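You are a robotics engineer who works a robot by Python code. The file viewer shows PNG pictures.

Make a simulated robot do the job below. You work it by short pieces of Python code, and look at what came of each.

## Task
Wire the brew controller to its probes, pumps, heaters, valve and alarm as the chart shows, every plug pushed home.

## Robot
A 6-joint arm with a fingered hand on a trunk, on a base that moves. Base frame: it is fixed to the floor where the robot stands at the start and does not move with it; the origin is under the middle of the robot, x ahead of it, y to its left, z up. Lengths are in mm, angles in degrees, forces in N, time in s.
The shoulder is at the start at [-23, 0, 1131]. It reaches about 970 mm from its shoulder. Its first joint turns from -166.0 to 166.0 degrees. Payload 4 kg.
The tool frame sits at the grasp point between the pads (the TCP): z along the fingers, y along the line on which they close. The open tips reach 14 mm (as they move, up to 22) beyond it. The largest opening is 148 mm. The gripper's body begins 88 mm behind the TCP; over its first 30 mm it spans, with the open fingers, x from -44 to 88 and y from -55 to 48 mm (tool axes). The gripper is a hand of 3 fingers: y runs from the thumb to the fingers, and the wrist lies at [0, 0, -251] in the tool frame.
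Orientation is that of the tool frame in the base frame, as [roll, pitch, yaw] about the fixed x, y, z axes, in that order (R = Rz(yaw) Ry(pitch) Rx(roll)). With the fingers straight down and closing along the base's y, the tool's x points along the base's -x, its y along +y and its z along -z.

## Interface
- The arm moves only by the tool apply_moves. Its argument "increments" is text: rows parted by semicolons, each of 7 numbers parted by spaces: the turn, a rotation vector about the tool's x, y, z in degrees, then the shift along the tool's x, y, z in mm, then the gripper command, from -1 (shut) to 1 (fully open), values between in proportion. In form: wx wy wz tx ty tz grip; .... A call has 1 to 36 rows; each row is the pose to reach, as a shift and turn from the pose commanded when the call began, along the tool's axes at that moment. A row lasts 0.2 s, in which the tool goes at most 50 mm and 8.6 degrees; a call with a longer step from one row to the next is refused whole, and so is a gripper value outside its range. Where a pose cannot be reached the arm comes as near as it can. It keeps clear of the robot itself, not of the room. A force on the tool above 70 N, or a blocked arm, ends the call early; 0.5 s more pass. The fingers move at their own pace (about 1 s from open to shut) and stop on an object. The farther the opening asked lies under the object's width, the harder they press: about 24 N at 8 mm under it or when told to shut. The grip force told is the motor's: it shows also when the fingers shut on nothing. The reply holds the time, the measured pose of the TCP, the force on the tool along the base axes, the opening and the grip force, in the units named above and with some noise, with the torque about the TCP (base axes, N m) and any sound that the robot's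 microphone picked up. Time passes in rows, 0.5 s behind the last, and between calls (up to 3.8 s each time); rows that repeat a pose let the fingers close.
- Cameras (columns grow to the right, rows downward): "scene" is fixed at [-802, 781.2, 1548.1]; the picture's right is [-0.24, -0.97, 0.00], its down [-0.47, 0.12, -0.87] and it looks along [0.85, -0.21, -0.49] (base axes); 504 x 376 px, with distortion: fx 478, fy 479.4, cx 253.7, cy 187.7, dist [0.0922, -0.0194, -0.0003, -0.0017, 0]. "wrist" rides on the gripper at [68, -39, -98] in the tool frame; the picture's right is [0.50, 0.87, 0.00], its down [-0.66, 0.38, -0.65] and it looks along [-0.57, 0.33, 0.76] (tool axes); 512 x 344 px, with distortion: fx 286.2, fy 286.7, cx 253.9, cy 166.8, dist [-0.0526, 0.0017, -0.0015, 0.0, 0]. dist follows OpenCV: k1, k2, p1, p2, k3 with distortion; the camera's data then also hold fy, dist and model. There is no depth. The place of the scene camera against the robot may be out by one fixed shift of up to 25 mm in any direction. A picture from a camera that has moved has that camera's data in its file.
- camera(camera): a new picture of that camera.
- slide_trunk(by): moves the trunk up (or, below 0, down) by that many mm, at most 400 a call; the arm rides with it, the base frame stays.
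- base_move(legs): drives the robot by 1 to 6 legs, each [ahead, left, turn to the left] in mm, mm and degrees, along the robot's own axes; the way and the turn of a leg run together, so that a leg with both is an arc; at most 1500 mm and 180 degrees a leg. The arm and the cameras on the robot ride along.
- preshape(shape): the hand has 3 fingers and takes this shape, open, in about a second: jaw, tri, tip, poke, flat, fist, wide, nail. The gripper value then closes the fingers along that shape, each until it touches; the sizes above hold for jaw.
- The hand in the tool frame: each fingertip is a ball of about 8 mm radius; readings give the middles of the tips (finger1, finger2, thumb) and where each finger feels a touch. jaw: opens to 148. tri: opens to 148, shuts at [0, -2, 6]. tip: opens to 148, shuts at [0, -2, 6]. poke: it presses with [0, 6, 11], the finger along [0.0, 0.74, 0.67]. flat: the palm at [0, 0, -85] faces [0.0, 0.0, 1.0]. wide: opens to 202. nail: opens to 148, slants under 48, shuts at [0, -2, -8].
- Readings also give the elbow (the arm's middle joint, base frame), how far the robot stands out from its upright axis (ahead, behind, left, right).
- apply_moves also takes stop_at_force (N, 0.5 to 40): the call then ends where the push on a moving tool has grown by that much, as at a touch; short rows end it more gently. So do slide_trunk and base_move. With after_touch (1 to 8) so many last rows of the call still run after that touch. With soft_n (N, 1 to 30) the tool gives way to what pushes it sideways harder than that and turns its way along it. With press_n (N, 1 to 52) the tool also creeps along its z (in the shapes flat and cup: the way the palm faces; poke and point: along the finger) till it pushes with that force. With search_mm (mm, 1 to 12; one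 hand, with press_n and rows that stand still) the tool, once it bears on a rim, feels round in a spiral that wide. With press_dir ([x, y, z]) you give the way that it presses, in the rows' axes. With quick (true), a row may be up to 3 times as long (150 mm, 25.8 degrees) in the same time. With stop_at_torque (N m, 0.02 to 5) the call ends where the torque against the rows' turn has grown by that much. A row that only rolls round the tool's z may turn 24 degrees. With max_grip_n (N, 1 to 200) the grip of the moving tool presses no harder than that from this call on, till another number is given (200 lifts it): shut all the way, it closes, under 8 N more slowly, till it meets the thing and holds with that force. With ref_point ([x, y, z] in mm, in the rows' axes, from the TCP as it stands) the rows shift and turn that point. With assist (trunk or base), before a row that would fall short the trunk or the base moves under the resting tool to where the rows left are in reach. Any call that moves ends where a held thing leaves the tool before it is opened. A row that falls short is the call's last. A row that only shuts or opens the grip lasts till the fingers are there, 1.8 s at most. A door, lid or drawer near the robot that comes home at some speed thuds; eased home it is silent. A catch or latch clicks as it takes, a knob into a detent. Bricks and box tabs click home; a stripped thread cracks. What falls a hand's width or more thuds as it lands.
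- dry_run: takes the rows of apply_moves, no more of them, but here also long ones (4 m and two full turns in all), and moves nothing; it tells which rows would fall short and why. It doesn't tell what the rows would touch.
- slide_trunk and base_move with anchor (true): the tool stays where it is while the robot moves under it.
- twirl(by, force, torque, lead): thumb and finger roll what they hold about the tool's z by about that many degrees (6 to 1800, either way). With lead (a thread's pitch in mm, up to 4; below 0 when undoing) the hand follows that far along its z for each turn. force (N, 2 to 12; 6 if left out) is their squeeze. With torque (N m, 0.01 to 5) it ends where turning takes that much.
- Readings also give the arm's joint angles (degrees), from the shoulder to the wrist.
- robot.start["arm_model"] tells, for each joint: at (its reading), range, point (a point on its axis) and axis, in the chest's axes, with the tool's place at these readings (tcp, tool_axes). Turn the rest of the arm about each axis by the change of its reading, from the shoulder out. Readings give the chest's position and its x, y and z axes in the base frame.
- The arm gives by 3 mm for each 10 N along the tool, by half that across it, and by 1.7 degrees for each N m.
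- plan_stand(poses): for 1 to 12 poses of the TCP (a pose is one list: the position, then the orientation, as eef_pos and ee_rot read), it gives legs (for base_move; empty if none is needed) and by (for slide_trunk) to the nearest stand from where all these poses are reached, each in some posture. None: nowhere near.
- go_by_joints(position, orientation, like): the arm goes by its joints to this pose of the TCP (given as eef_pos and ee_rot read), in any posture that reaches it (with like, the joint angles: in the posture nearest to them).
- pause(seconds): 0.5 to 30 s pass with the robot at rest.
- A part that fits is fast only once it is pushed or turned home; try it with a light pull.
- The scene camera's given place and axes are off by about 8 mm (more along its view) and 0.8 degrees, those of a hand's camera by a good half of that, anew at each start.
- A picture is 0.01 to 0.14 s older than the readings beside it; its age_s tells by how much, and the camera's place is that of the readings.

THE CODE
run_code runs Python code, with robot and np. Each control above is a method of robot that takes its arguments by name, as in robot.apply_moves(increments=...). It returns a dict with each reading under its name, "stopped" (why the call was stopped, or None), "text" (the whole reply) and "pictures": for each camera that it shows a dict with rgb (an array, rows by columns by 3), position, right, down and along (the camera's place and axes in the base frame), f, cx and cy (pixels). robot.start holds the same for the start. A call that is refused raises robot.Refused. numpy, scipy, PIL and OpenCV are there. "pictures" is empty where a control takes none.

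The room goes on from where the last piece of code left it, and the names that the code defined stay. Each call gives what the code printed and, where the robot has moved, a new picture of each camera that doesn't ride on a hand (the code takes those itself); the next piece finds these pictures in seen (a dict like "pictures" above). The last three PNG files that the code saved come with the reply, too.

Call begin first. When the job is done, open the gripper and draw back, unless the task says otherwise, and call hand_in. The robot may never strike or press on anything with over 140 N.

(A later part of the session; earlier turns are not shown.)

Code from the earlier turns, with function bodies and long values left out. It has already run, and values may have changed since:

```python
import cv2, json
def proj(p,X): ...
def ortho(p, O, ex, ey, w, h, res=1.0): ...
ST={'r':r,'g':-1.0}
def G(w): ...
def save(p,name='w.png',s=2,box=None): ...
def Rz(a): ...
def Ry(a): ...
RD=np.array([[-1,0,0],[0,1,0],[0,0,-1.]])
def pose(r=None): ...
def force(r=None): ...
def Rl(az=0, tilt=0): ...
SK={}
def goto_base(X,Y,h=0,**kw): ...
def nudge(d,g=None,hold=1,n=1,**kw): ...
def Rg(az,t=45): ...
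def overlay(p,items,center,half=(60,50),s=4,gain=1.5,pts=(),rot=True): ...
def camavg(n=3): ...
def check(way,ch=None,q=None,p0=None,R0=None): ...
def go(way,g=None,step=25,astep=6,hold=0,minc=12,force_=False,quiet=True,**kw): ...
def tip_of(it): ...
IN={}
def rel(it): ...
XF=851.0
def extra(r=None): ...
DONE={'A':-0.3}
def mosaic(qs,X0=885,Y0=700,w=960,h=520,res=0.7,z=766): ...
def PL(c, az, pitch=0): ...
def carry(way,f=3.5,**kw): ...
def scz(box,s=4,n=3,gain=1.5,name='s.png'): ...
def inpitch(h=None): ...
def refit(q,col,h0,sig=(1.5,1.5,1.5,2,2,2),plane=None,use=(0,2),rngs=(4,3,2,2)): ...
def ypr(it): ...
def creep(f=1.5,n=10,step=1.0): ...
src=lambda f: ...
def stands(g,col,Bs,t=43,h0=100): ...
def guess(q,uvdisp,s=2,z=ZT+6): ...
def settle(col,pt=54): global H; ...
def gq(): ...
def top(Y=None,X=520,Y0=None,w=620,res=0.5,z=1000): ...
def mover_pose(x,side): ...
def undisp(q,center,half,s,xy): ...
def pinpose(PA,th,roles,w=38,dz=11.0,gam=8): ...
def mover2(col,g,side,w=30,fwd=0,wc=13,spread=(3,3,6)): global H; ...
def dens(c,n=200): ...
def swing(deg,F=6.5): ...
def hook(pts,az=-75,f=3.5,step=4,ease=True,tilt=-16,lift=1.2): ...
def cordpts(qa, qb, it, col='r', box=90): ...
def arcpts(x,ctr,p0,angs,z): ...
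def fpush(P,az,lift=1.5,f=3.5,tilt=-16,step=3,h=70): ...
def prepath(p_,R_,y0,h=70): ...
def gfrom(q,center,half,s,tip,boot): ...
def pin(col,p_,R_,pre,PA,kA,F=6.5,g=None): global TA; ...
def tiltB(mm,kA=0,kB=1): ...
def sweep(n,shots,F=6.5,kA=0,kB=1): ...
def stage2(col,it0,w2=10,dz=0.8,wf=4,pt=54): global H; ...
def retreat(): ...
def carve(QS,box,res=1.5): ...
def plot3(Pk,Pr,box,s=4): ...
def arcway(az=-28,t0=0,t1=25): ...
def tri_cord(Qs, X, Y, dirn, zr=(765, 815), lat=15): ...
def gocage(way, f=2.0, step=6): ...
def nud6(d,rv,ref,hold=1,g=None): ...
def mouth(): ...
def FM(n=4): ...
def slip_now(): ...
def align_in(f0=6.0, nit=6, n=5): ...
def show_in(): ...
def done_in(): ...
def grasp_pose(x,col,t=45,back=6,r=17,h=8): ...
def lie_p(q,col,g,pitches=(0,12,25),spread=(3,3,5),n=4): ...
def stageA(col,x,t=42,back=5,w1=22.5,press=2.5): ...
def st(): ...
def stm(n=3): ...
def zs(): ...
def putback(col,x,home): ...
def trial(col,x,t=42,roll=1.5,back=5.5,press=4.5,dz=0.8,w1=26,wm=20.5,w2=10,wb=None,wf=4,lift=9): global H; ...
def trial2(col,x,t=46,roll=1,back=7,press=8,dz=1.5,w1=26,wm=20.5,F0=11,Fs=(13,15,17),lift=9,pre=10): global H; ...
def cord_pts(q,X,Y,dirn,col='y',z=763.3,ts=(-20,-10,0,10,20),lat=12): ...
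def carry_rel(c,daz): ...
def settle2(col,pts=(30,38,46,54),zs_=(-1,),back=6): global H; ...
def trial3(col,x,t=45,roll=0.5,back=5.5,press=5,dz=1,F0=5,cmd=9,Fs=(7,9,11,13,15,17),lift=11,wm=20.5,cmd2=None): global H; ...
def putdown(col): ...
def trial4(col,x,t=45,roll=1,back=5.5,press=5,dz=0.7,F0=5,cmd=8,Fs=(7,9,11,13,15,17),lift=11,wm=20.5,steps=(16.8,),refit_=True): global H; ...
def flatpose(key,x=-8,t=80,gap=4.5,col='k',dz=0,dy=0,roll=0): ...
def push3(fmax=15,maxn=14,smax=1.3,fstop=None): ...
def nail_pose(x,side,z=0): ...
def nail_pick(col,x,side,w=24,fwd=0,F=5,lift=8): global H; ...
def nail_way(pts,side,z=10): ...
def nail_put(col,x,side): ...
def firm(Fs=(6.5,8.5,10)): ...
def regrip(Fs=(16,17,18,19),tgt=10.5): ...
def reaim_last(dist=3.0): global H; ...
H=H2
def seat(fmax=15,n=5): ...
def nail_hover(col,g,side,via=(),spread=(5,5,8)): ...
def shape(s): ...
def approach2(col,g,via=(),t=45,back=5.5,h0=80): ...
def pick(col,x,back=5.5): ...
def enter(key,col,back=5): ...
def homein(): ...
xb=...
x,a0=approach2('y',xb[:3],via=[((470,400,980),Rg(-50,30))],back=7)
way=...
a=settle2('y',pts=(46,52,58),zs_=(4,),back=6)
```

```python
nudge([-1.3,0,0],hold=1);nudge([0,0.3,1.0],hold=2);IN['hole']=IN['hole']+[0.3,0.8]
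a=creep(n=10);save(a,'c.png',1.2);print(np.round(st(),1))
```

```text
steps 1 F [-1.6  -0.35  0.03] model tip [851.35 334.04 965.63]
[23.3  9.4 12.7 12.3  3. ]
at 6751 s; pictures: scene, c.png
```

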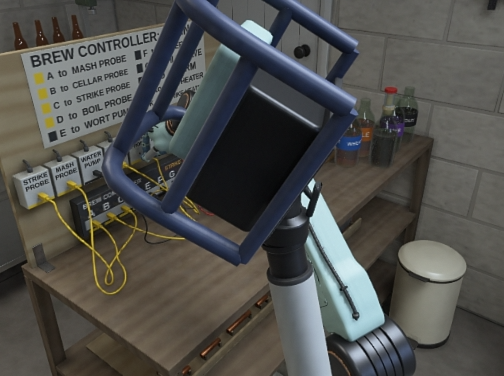

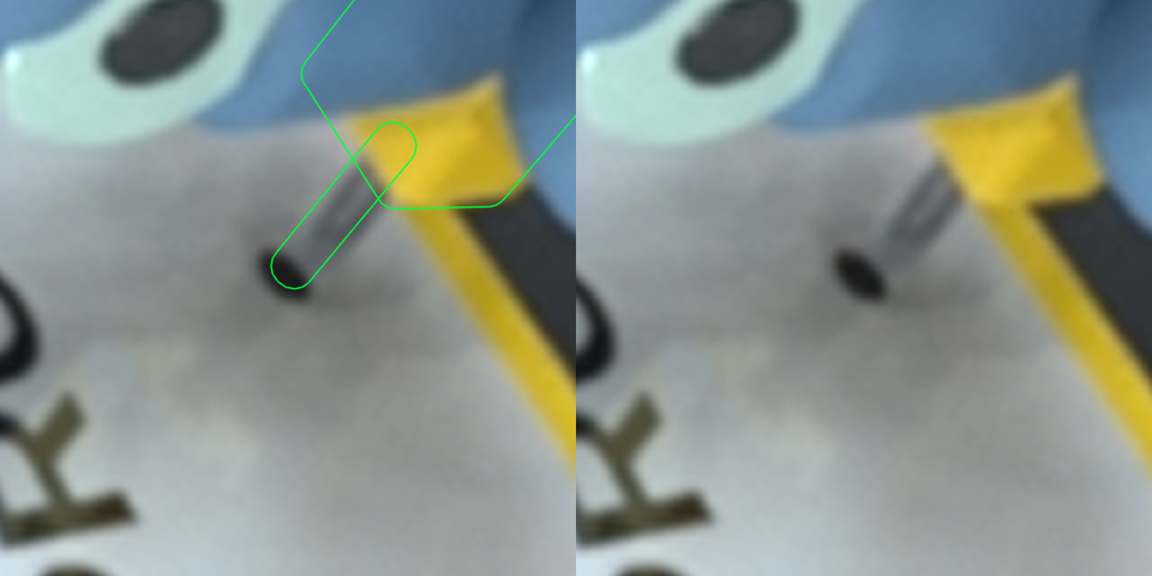

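```python
nudge([-2.0,0,0],hold=1);nudge([0,0.5,2.2],hold=2)
q=camavg(3);H,info,it=refit(q,'y',H,sig=(1.5,1.5,1.5,2,2,2),rngs=(5,4,3,2,2));print(info['x'].round(1),info['inl'],inpitch(),tip_of(it),ypr(it));IN['Hs']=H
b=np.hstack([overlay(q,[it],tip_of(it),(40,40),6,gain=2),overlay(q,[],tip_of(it),(40,40),6,gain=2)])
a=creep(n=10);save(np.vstack([b,a]),'c.png',1);print(np.round(st(),1))
```

```text
[-0.4 -0.2 -0.3 -0.3  0.6  1.1] 0.89 50.00814296598196 [849.46 334.29 967.05] [1.6 0.5 1.7]
steps 5 F [-1.69  0.3   0.15] model tip [855.05 334.76 966.95]
[22.6  8.8 13.5 12.7  3. ]
at 6759 s; pictures: scene, c.png
```

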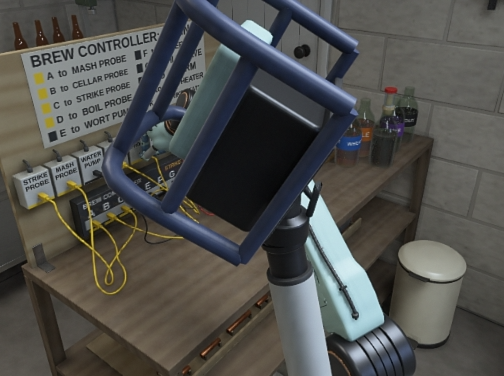

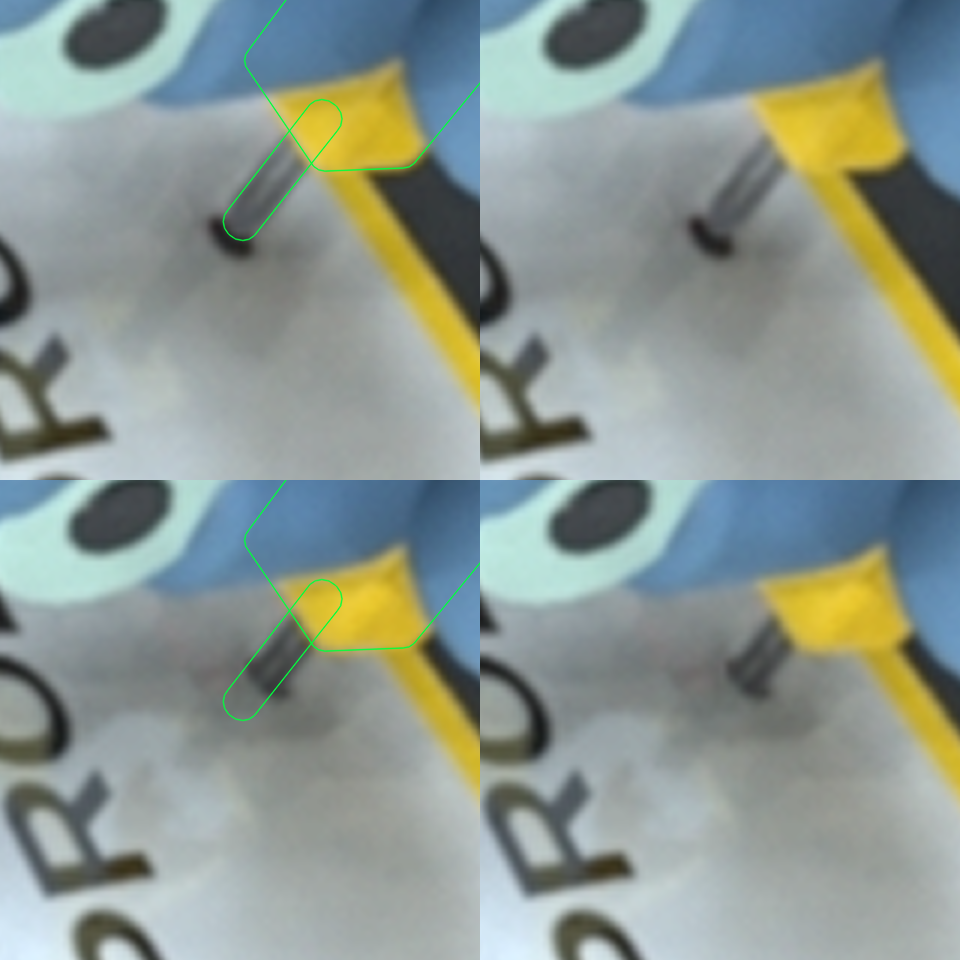

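```python
IN['hole']=np.array([334.7,967.0])
homein()
```

```text
al x 4.3 F[-1.6  0.3  0.4] M[ -5.  15. -10.] [0. 0. 0.]
 al x 4.3 F[-1.5  0.3  0.3] M[-10.  20. -33.] [0. 0. 0.]
 al x 4.4 F[-3.1 -0.1  1. ] M[-39.  16.  -8.] [0. 0. 0.]
 F[-4.3 -0.3  1.4] M[4. 7.] gap 9.2 (0.95) slip -0.5 sep 23.0 D 8.7 grip 13.2/18.5 
 F[-7.1 -0.1  0.9] M[-18.   8.] gap 7.7 (1.00) slip -1.0 sep 23.0 D 8.7 grip 13.3/18.1 
 F[-8.4  0.4  0.6] M[-21.  -5.] gap 7.1 (0.93) slip -1.3 sep 23.0 D 8.7 grip 13.2/18.1 
 F[-8.6  0.4  1. ] M[-23. -22.] gap 6.6 (0.96) slip -1.3 sep 23.0 D 8.7 grip 13.1/18.2 
 F[-9.7  0.2  0.9] M[-23. -11.] gap 6.5 (1.00) slip -1.1 sep 23.0 D 8.7 grip 13.6/19.1 
 F[-12.4   0.4  -0.3] M[-50. -12.] gap 5.5 (1.00) slip -1.4 sep 23.0 D 8.7 grip 13.5/18.4 
 F[-13.3   0.6   0.1] M[-54. -31.] gap 5.5 (1.00) slip -1.1 sep 23.0 D 8.6 grip 13.6/18.5 
 F[-12.5   0.5   0.2] M[-22.  10.] gap 5.2 (0.92) slip -1.1 sep 23.0 D 8.6 grip 13.7/18.9 
 F[-14.7   0.2   0.8] M[-60.   6.] gap 4.8 (0.96) slip -1.3 sep 23.0 D 8.6 grip 14.1/18.8 
fstop
  tips [array([-5.5,  1.8, 12. ]), array([ -6.4, -10.7,   4.4]), array([-4.2, 12.1,  2.7])] touch [array([-2.3,  1.9,  3.6]), array([-5.8, -5.1,  3.7]), array([-4.7,  7.3,  2.9])] F [-14.86   0.2    0.97] w 14.1 18.8
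at 6786 s; pictures: scene, c.png
```

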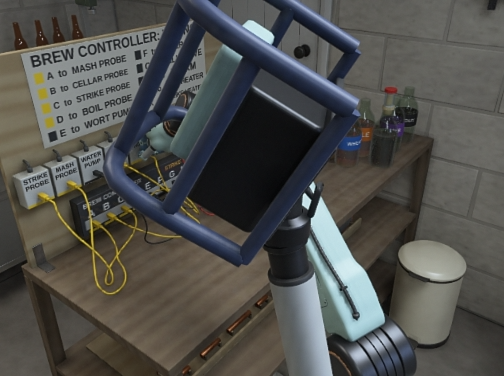

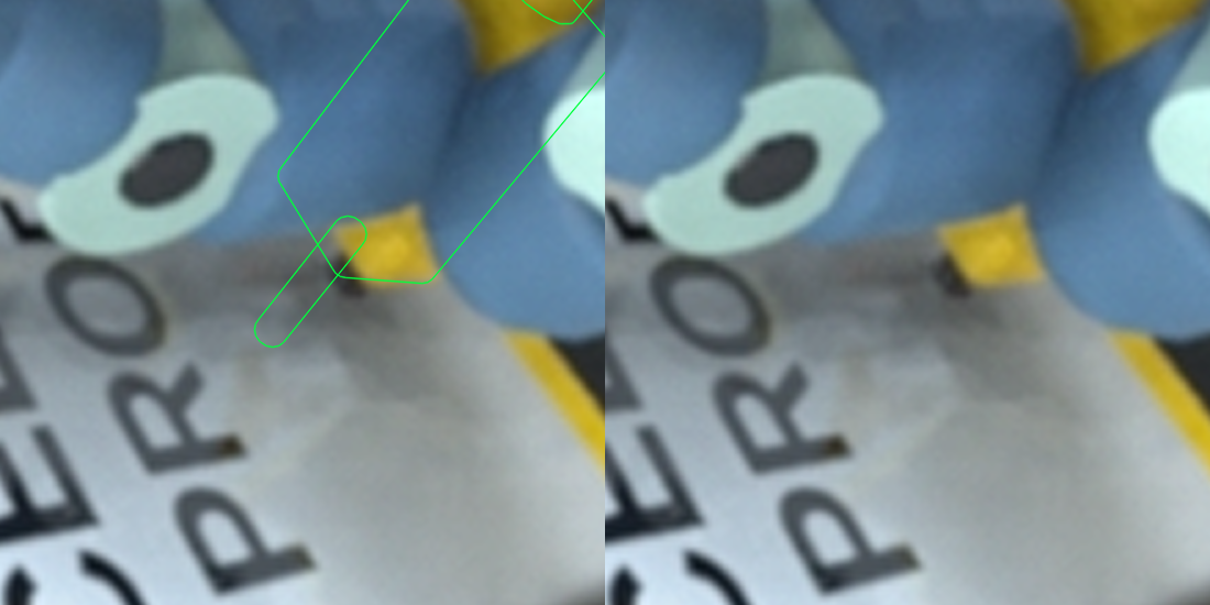

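```python
def through(fmax=20.5,n=12):
    IN['Hs']=H
    for i in range(n):
        F_,M_=FM(3)
        gap,inl,s=slip_now();v=st();gap+=0.08*F_[0]
        print(' F%s M%s gap %.1f (%.2f) slip %.1f sep %.1f D %.1f grip %.1f'%(F_.round(1),M_.round(),gap,inl,s,v[0],v[1],v[3]),extra() or '')
        if gap<1.0 or s>3 or v[0]<19.5 or F_[0]<-fmax: break
        rv=np.r_[0,np.clip(M_[1:]/25,-1.2,1.2)*(np.abs(M_[1:])>15)]
        nud6(np.r_[0.0 if i==0 else (0.5 if F_[0]<-11 else 0.9),np.clip(F_[1:]*0.3,-.5,.5)*(np.abs(F_[1:])>0.5)],rv,mouth())
    rel(IN['it2']);save(show_in(),'c.png',1.1)
through()
```

```text
F[-14.    0.9  -0. ] M[-23. -82.  -3.] gap 5.5 (0.96) slip 0.6 sep 23.0 D 8.6 grip 18.7 
 F[-12.5  -0.4  -0.4] M[-18. -66.  29.] gap 6.0 (0.87) slip 0.4 sep 23.0 D 8.6 grip 18.2 
 F[-13.5   0.   -0.9] M[-12. -89.  -5.] gap 7.1 (0.83) slip 1.6 sep 23.0 D 8.6 grip 18.1 
 F[-11.7   0.3   0.3] M[-14. -56.   1.] gap 5.6 (0.95) slip 0.9 sep 23.0 D 8.6 grip 18.4 
 F[-10.8  -0.5   0.8] M[-18. -20.  -9.] gap 3.5 (0.83) slip 0.7 sep 23.0 D 8.6 grip 18.7 
 F[-7.9 -0.1  0.5] M[-23.   7.   3.] gap 1.5 (0.96) slip 0.1 sep 23.0 D 8.6 grip 18.4 
 F[-8.1 -0.   0.5] M[ -3. -15.  10.] gap 0.3 (0.96) slip -0.3 sep 23.0 D 8.6 grip 18.7 
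  tips [array([-6.6,  0.1, 12.2]), array([ -7.1, -12. ,   3.9]), array([-5.2, 10.9,  3.5])] touch [array([-2.5,  0.1,  4.1]), array([-6.6, -6.7,  4.1]), array([-5.3,  7.1,  3.3])] F [-8.33  0.02  0.72] w 13.8 18.7
at 6802 s; pictures: scene, c.png
```

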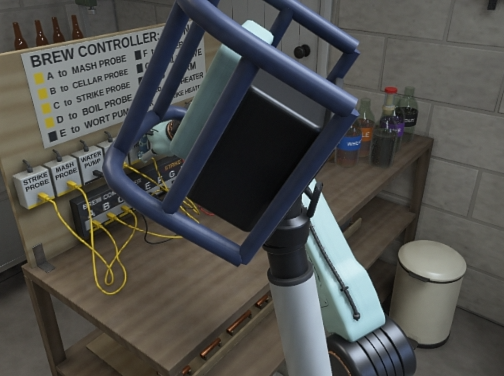

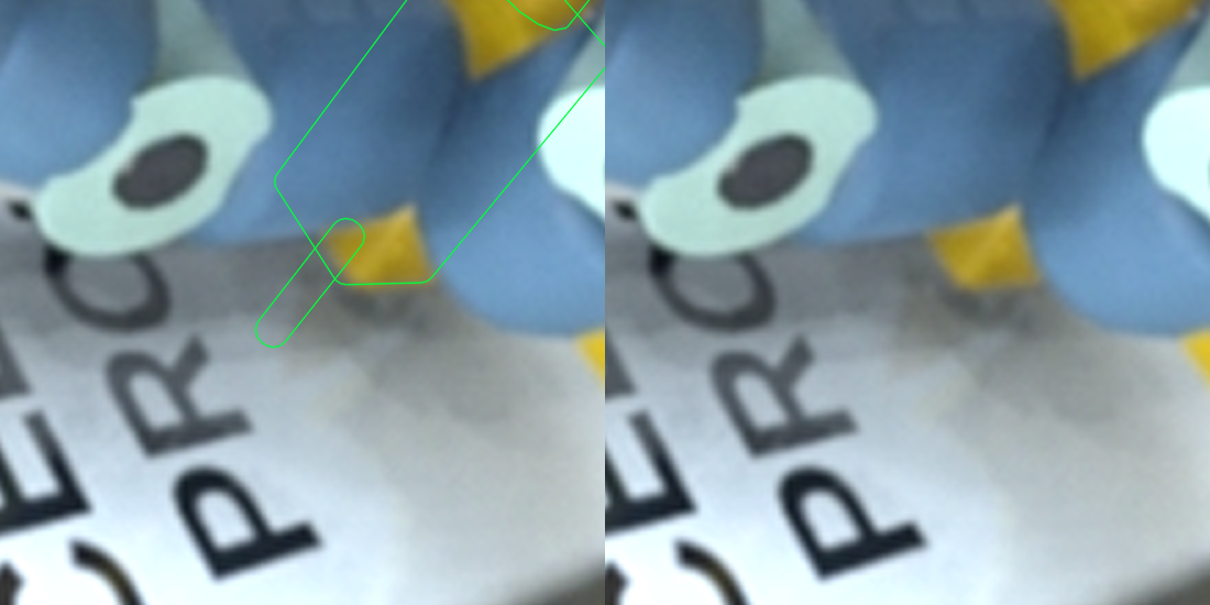

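```python
seat(fmax=15,n=9);F_,M_=FM(3);print(F_,M_);save(show_in(),'c.png',1.1)
```

```text
F[-8.7 -0.3  0.7] gap 0.1 (0.96) slip -0.2 sep 23.0 D 8.6 x 831.0 
 F[-9.3 -0.6  0.7] gap 0.1 (0.96) slip 0.0 sep 23.0 D 8.6 x 831.1 
 F[-9.1 -0.3  0.6] gap 0.2 (0.96) slip 0.3 sep 23.0 D 8.6 x 831.1 
 F[-12.5  -0.3  -0.5] gap 0.3 (0.96) slip 0.6 sep 23.0 D 8.6 x 831.4 
 F[-12.4  -0.1  -0.3] gap 0.0 (0.96) slip 0.7 sep 23.0 D 8.6 x 832.0 
 F[-15.2  -0.7  -1. ] gap -0.2 (0.96) slip 0.8 sep 23.0 D 8.6 x 832.4 
  tips [array([-6.6,  0. , 12.5]), array([ -6.1, -12.4,   4.6]), array([-4.2, 10.5,  3.6])] touch [array([-2.7,  0.5,  5.5]), array([-5.5, -6.7,  4.5]), array([-4.9,  6.3,  3.3])] F [-15.08  -0.67  -1.  ] w 13.9 18.3
[-15.17  -0.4   -1.1 ] [-19.89 -54.91   0.93]
at 6815 s; pictures: scene, c.png
```

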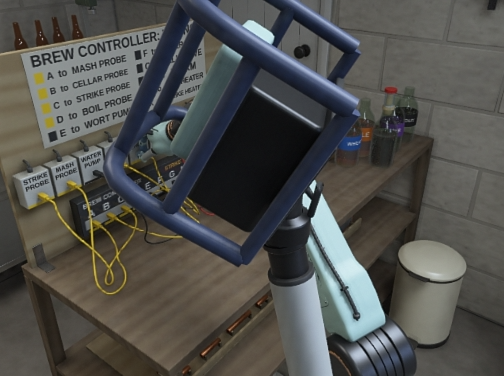

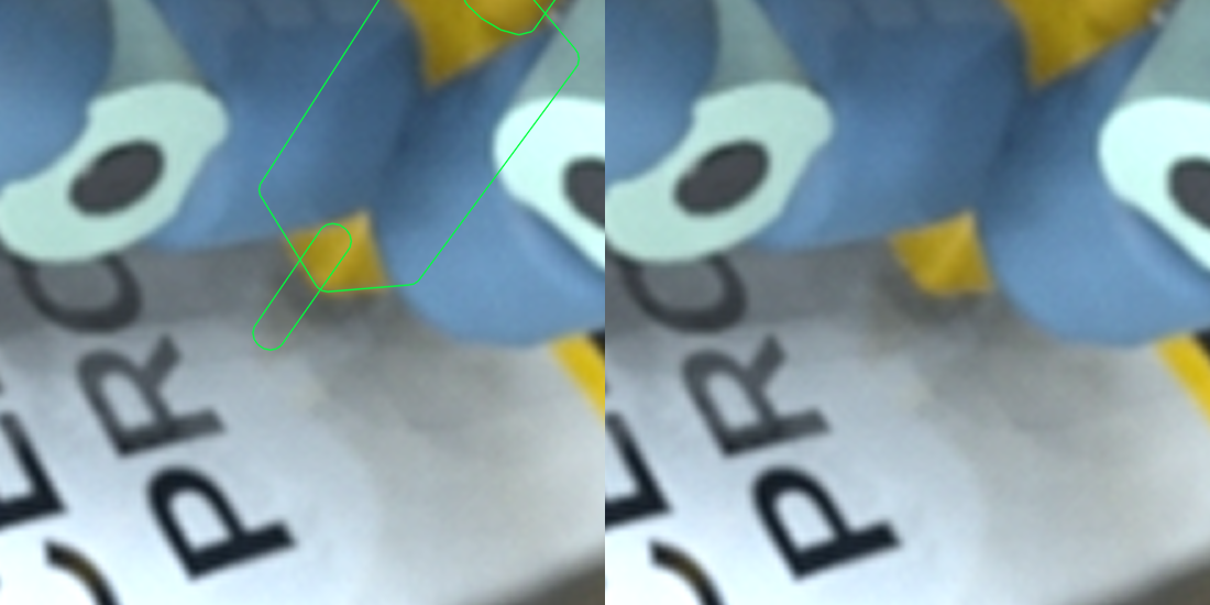

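```python
done_in();nudge([0,0,0],hold=0,max_grip_n=200)
p,R=pose();r=go([(p+[-30,0,30],R),(p+[-130,10,70],R)],step=12,stop_at_force=2);print(r['stopped'],force())
go([((500,400,1030),Rg(0,12))],g=1,step=35)
goto_base(50,280)
qs=[]
for X,Y in [(500,480),(500,330),(500,120)]:
    go([((X,Y,1030),Rl(0,-3))],g=1,step=35,hold=3);qs.append(camavg(2))
save(mosaic(qs,X0=870,Y0=720,w=860,h=400,res=0.62),'o.png',1);scz((5,90,300,320),s=4.2)
print(list(DONE))
```

```text
opened [0.2  0.13 0.49] None
gap -0.1 [333.61 965.79   1.35  -1.42   3.84] hole [333.68 966.11] 9.2 0.92 0.06 0.55
None [ 0.24  0.32 -0.5 ]
base [ 47.96 271.27   0.05]
['A', 'MASH PROBE', 'F', 'K', 'J', 'H', 'G', 'E', 'STRIKE HEATER', 'BOIL HEATER', 'ALARM', 'WORT PUMP', 'D', 'FILL VALVE', 'C', 'STRIKE PROBE', 'BOIL PROBE', 'B', 'WATER PUMP', 'CELLAR PROBE']
at 6843 s; pictures: scene, w.png, o.png, s.png
```

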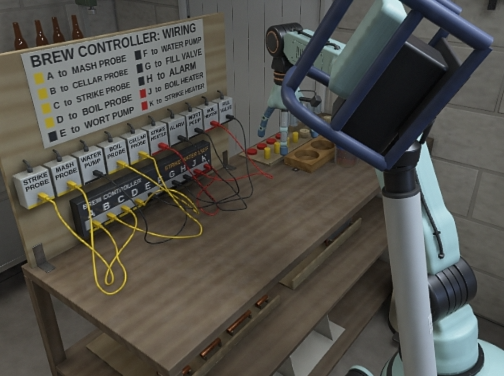

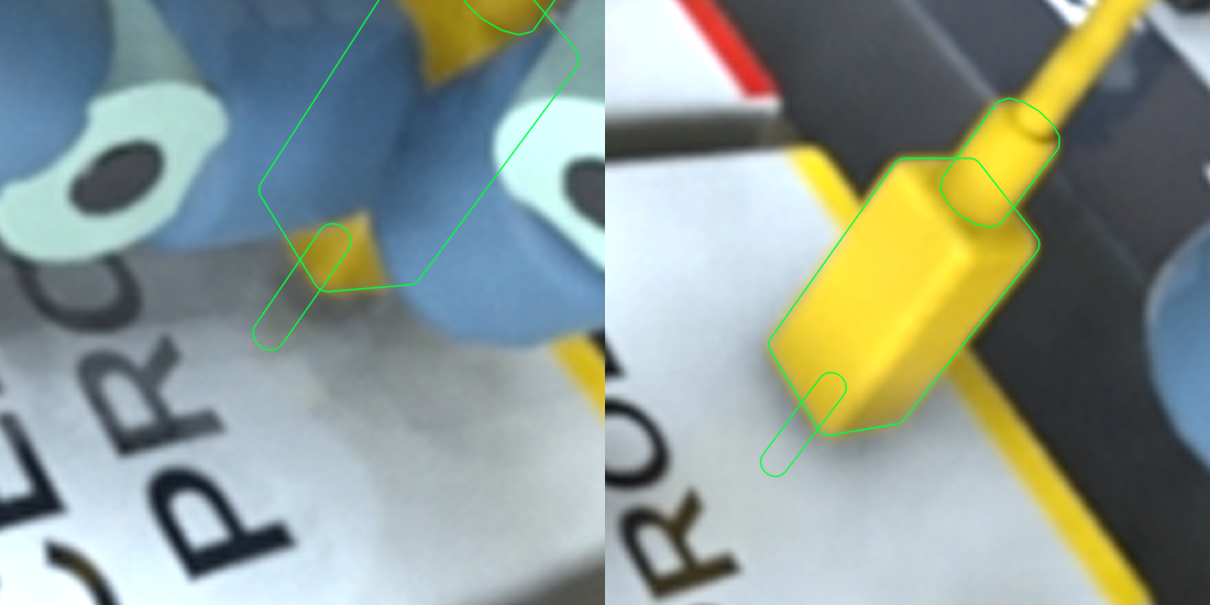

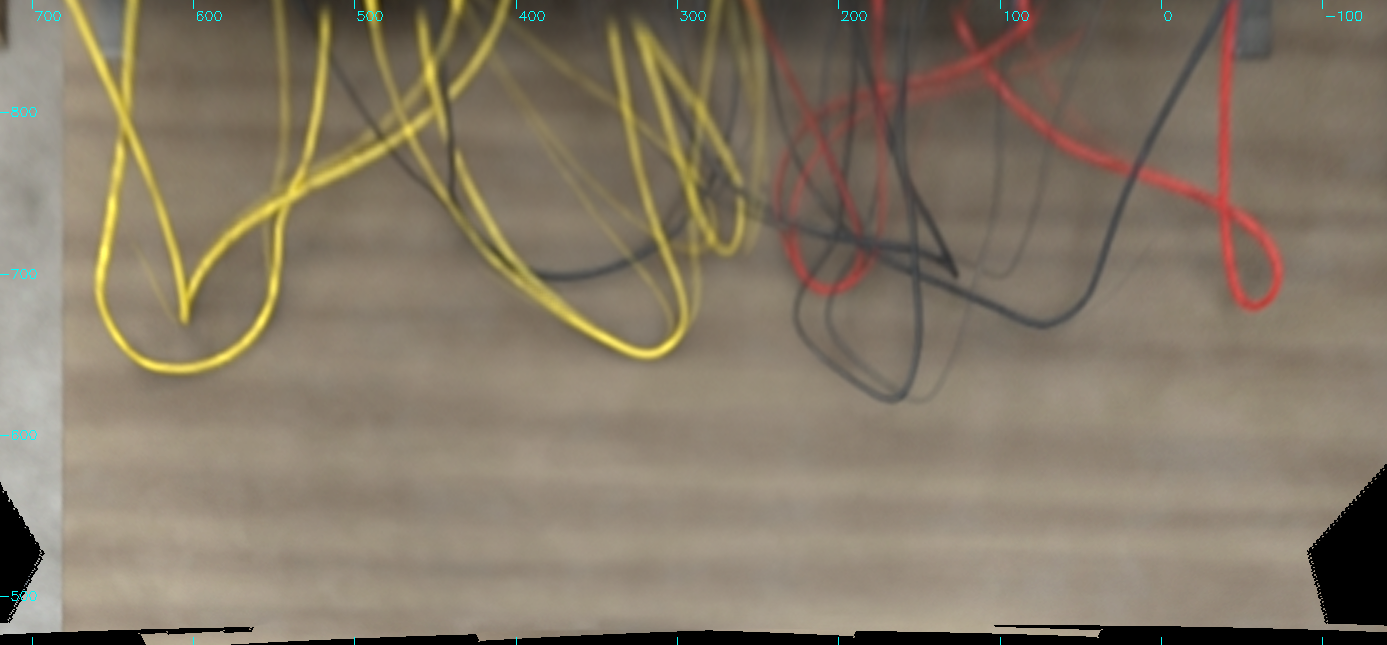

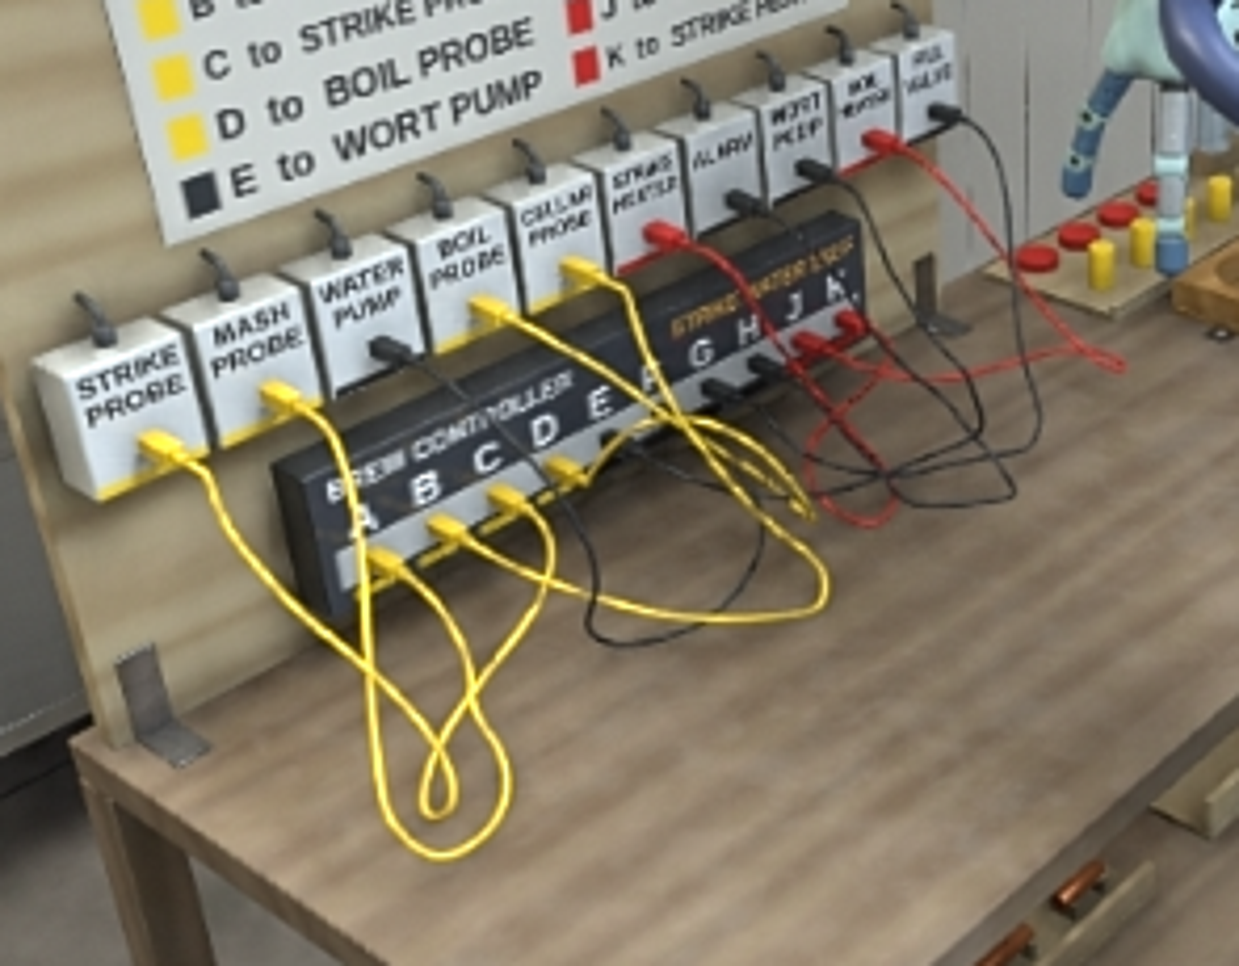

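```python
Rtop=Ry(-45)@Rz(150)@RD
way=[((600,330,1060),Rg(0,25)),((720,371,1040),Rtop),((XF-26,371,1012),Rtop)]
print(check(way))
nudge([0,0,0],g=G(14),hold=5)
r=go(way[:2],step=25,astep=6);r=go(way[2:],step=10,hold=3,stop_at_force=2);print(r['stopped'])
q=camavg(4);print(q['position'],q['along'])
save(np.clip(q['rgb']*1.4,0,255).astype(np.uint8),'c.png',2.6)
```

```text
{'air': 467, 'amber': 611, 'stout': 720, 'pale': 517, 'wheat': 418, 'panel': 17, 'table': 242, 'lim': 18, 'j6': 40, 'err': np.float64(0.0), 'q': array([-10.,  29.,  43., -12.,  49., 133.])}
Traceback (most recent call last):
  File "code595", line 5, in <module>
    r=go(way[:2],step=25,astep=6);r=go(way[2:],step=10,hold=3,stop_at_force=2);print(r['stopped'])
  File "code66", line 31, in go
    if (bad or not t.startswith('every row')) and not force_: raise RuntimeError(str((w,t)))
                                                              ^^^^^^^^^^^^^^^^^^^^^^^^^^^^^^
RuntimeError: ({'air': 467, 'amber': 612, 'stout': 721, 'pale': 517, 'wheat': 419, 'panel': 122, 'table': 270, 'lim': 18, 'j6': 40, 'err': np.float64(0.0), 'q': array([-13.,   8.,  74., -17.,  40., 140.])}, 'would fall short: row 5 (row 5: the arm is stretched; short by 48.0 mm and 242.0 degrees; another posture of the arm reaches the last pose; with assist the robot looks for a place from which the rows are in reach)')
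at 6847 s; pictures: scene
```

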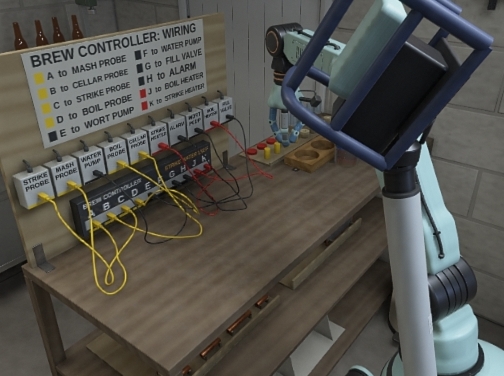

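```python
go(way[:1],step=25,astep=6);go(way[1:2],step=25,astep=6);r=go(way[2:],step=10,hold=3,stop_at_force=2);print(r['stopped'])
q=camavg(4);print(q['position'],q['along'])
save(np.clip(q['rgb']*1.4,0,255).astype(np.uint8),'c.png',2.6)
```

```text
None
[ 811.44  369.8  1130.73] [ 0.06 -0.01 -1.  ]
at 6859 s; pictures: scene, c.png
```

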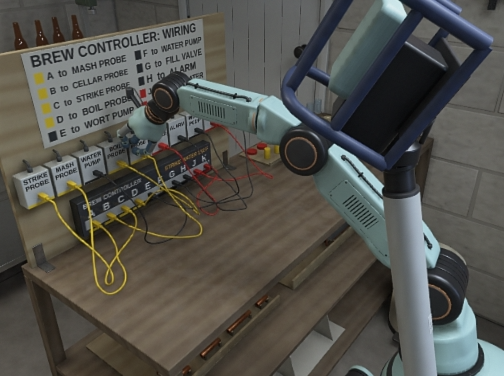

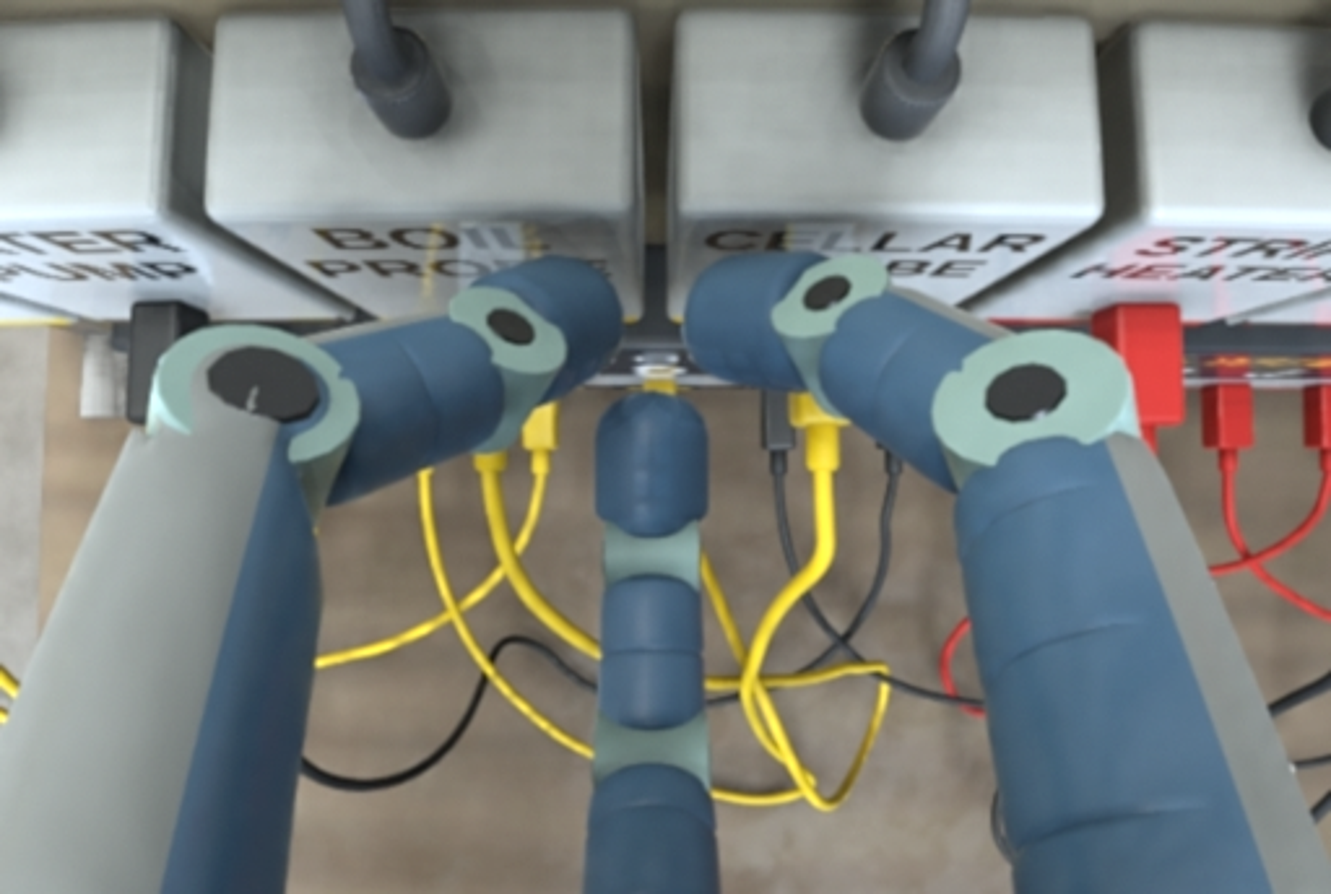

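```python
nudge([-6,0,0],hold=1);nudge([0,0,0],g=G(44),hold=5,stop_at_force=2)
print([ (pose()[0]+pose()[1]@np.array(t)).round() for t in ST['r']['fingertips']])
TV={}
def topview(Y):
    r=go([((XF-32,Y,1014),Rtop)],step=15,hold=3,stop_at_force=2)
    if r['stopped']: raise RuntimeError(str((r['stopped'],force(),pose()[0])))
    TV[Y]=camavg(4)
def strip(q,key,half=(26,30),s=7):
    c=np.r_[XF-16,SK[key]];u,v=proj(q,c);u=int(round(u));v=int(round(v))
    a=q['rgb'][max(0,v-half[1]):v+half[1],max(0,u-half[0]):u+half[0]]
    a=cv2.resize(np.clip((a/255.)**0.8*1.25*255,0,255).astype(np.uint8),(2*half[0]*s,2*half[1]*s),interpolation=cv2.INTER_CUBIC)
    cv2.putText(a,key,(4,2*half[1]*s-8),0,0.6,(0,255,255),2);return a
topview(408);topview(334);topview(260);topview(186)
save(np.clip(TV[408]['rgb']*1.4,0,255).astype(np.uint8),'d.png',2.4)
save(np.hstack([strip(TV[Y],k,half=(24,48),s=6) for Y,k in ((408,'BOIL PROBE'),(334,'CELLAR PROBE'),(260,'STRIKE HEATER'),(186,'ALARM'))]),'c.png',1)
```

```text
[array([ 834.,  344., 1019.]), array([802., 370., 988.]), array([ 833.,  396., 1019.])]
at 6875 s; pictures: scene, d.png, c.png
```

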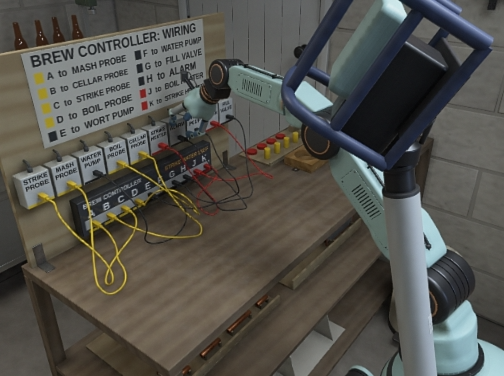

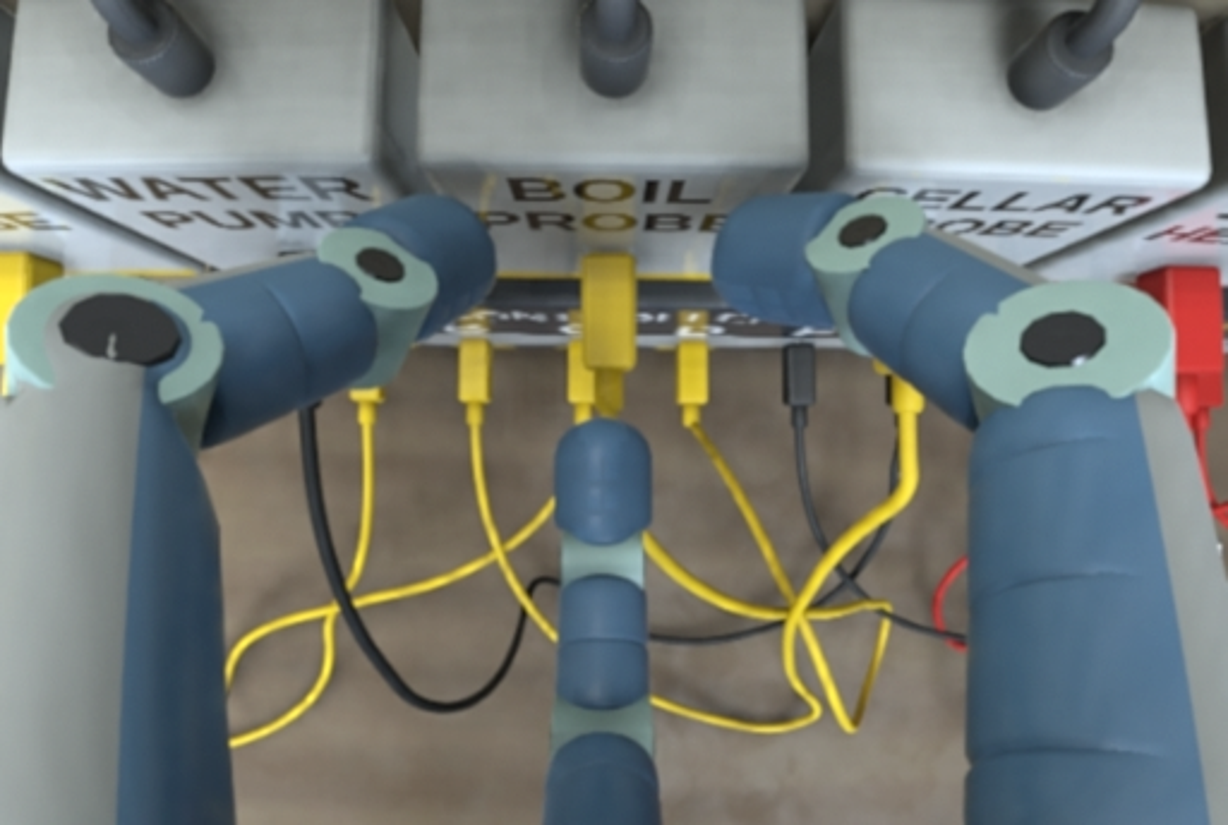

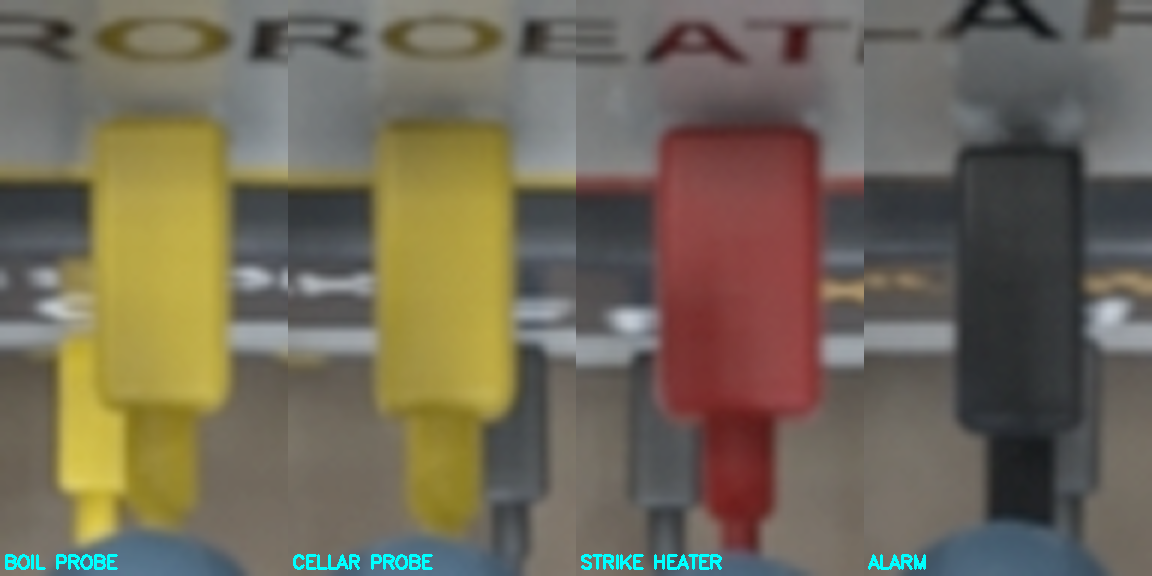

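```python
def toprun(Ys,B):
    go([((740,pose()[0][1],1040),Rtop)],step=20)
    goto_base(*B)
    go([((740,Ys[0],1040),Rtop)],step=25)
    for Y in Ys: topview(Y)
toprun([186,148,111,74,37,-37],(70,30))
toprun([223,297,371,445],(70,300))
toprun([482,519,556,631],(70,520))
go([((700,600,1060),Rtop)],step=20)
ups=['STRIKE PROBE','MASH PROBE','WATER PUMP','BOIL PROBE','CELLAR PROBE','STRIKE HEATER','ALARM','WORT PUMP','BOIL HEATER','FILL VALVE']
def nearest(k): return min(TV,key=lambda Y:abs(Y-SK[k][0]))
S_=[strip(TV[nearest(k)],k,half=(24,42),s=6) for k in ups]
save(np.vstack([np.hstack(S_[:5]),np.hstack(S_[5:])]),'c.png',1)
```

```text
base [70.7  35.2   0.15]
base [ 66.51 305.57  -0.05]
base [ 72.96 521.85  -0.05]
at 6939 s; pictures: scene, c.png
```

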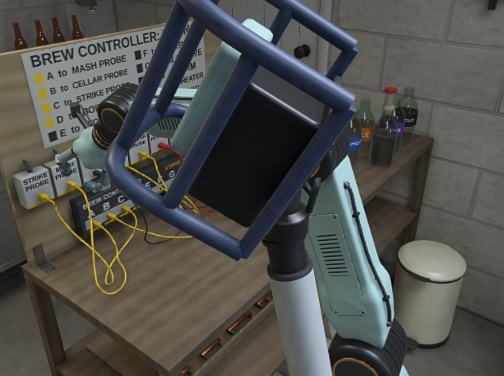

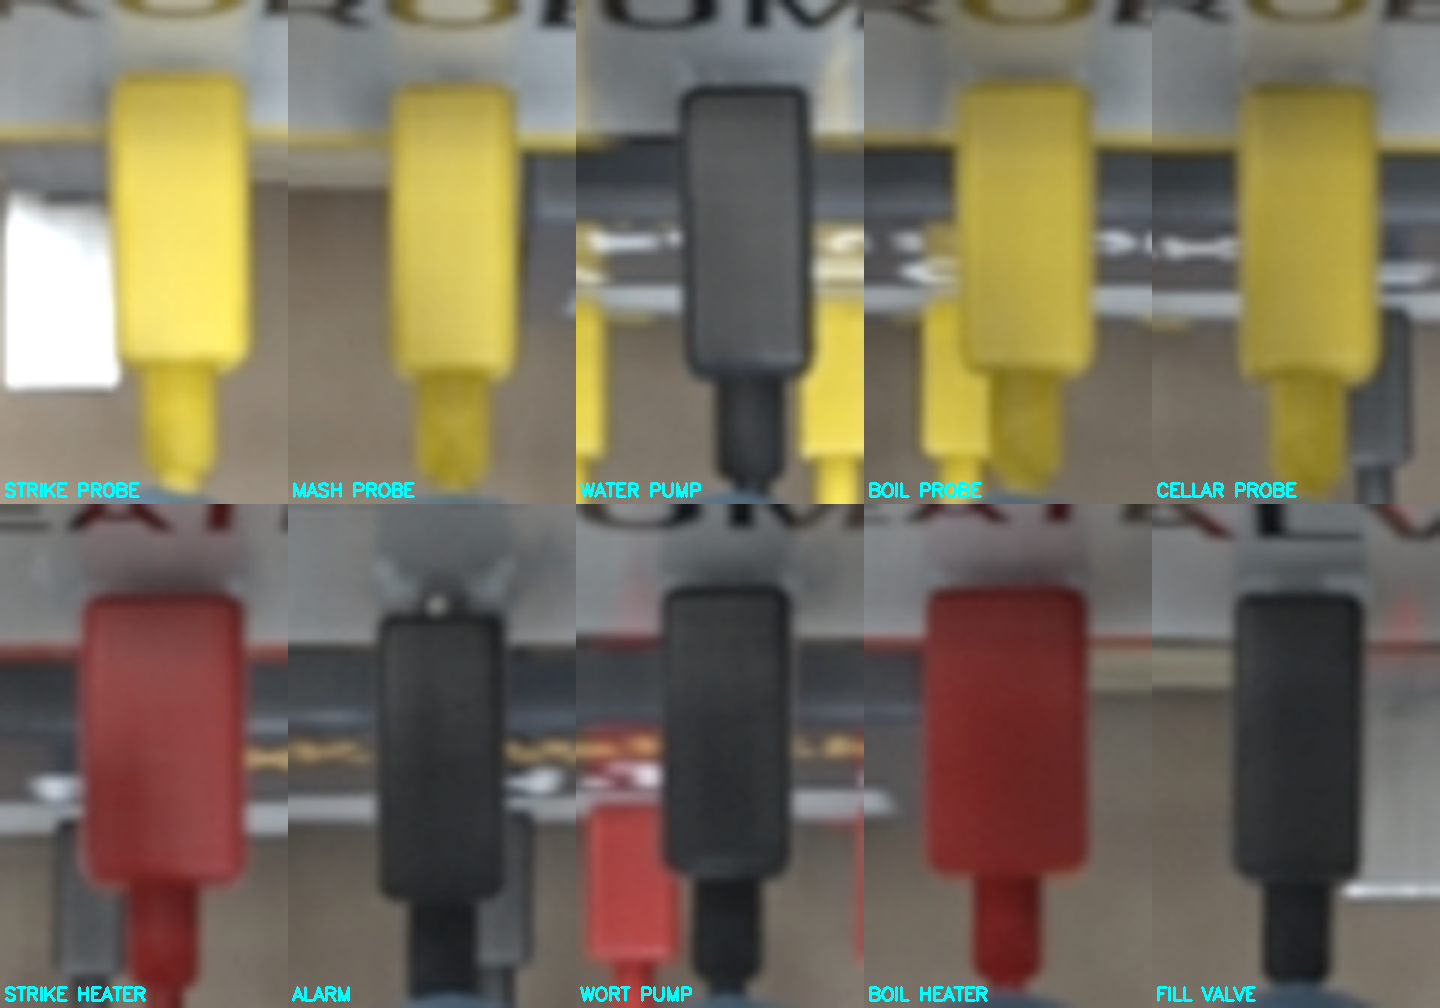

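```python
lows='ABCDEFGHJK'
def bestviews(k):
    o=[]
    for Y,q in TV.items():
        d=SK[k][0]-q['position'][1]
        if abs(d)>62 or abs(d)<14: continue
        # hidden by an upper plug?
        s=(q['position'][2]-965)/(q['position'][2]-827);yu=q['position'][1]+d*s
        c=min(abs(SK[u][0]-yu) for u in ups)
        o.append((min(c,18)-abs(d)*0.02,Y))
    return [Y for c,Y in sorted(o,reverse=True)]
def rect(q,k,w=15,res=0.12):
    z=SK[k][1]+6
    a=ortho(q,[XF+10,SK[k][0]+w,z],[0,-1,0],[-1,0,0],2*w,55,res)
    a=np.clip((a/255.)**0.8*1.3*255,0,255).astype(np.uint8)
    for X in (XF,XF-27.2):
        v=int((XF+10-X)/res);cv2.line(a,(0,v),(14,v),(0,255,0),1);cv2.line(a,(a.shape[1]-14,v),(a.shape[1],v),(0,255,0),1)
    cv2.putText(a,k,(4,a.shape[0]-8),0,0.7,(0,255,255),2);return a
S_=[rect(TV[bestviews(k)[0]],k) for k in lows];print([(k,bestviews(k)) for k in lows])
save(np.vstack([np.hstack(S_[:5]),np.hstack(S_[5:])]),'c.png',1)
```

```text
[('A', [556, 482]), ('B', [445, 408, 482, 519]), ('C', [445, 371]), ('D', [334, 408]), ('E', [297, 371]), ('F', [297, 334, 223, 260]), ('G', [260, 186]), ('H', [148, 223]), ('J', [148, 186, 111, 74]), ('K', [37, 111])]
at 6939 s; pictures: c.png
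```

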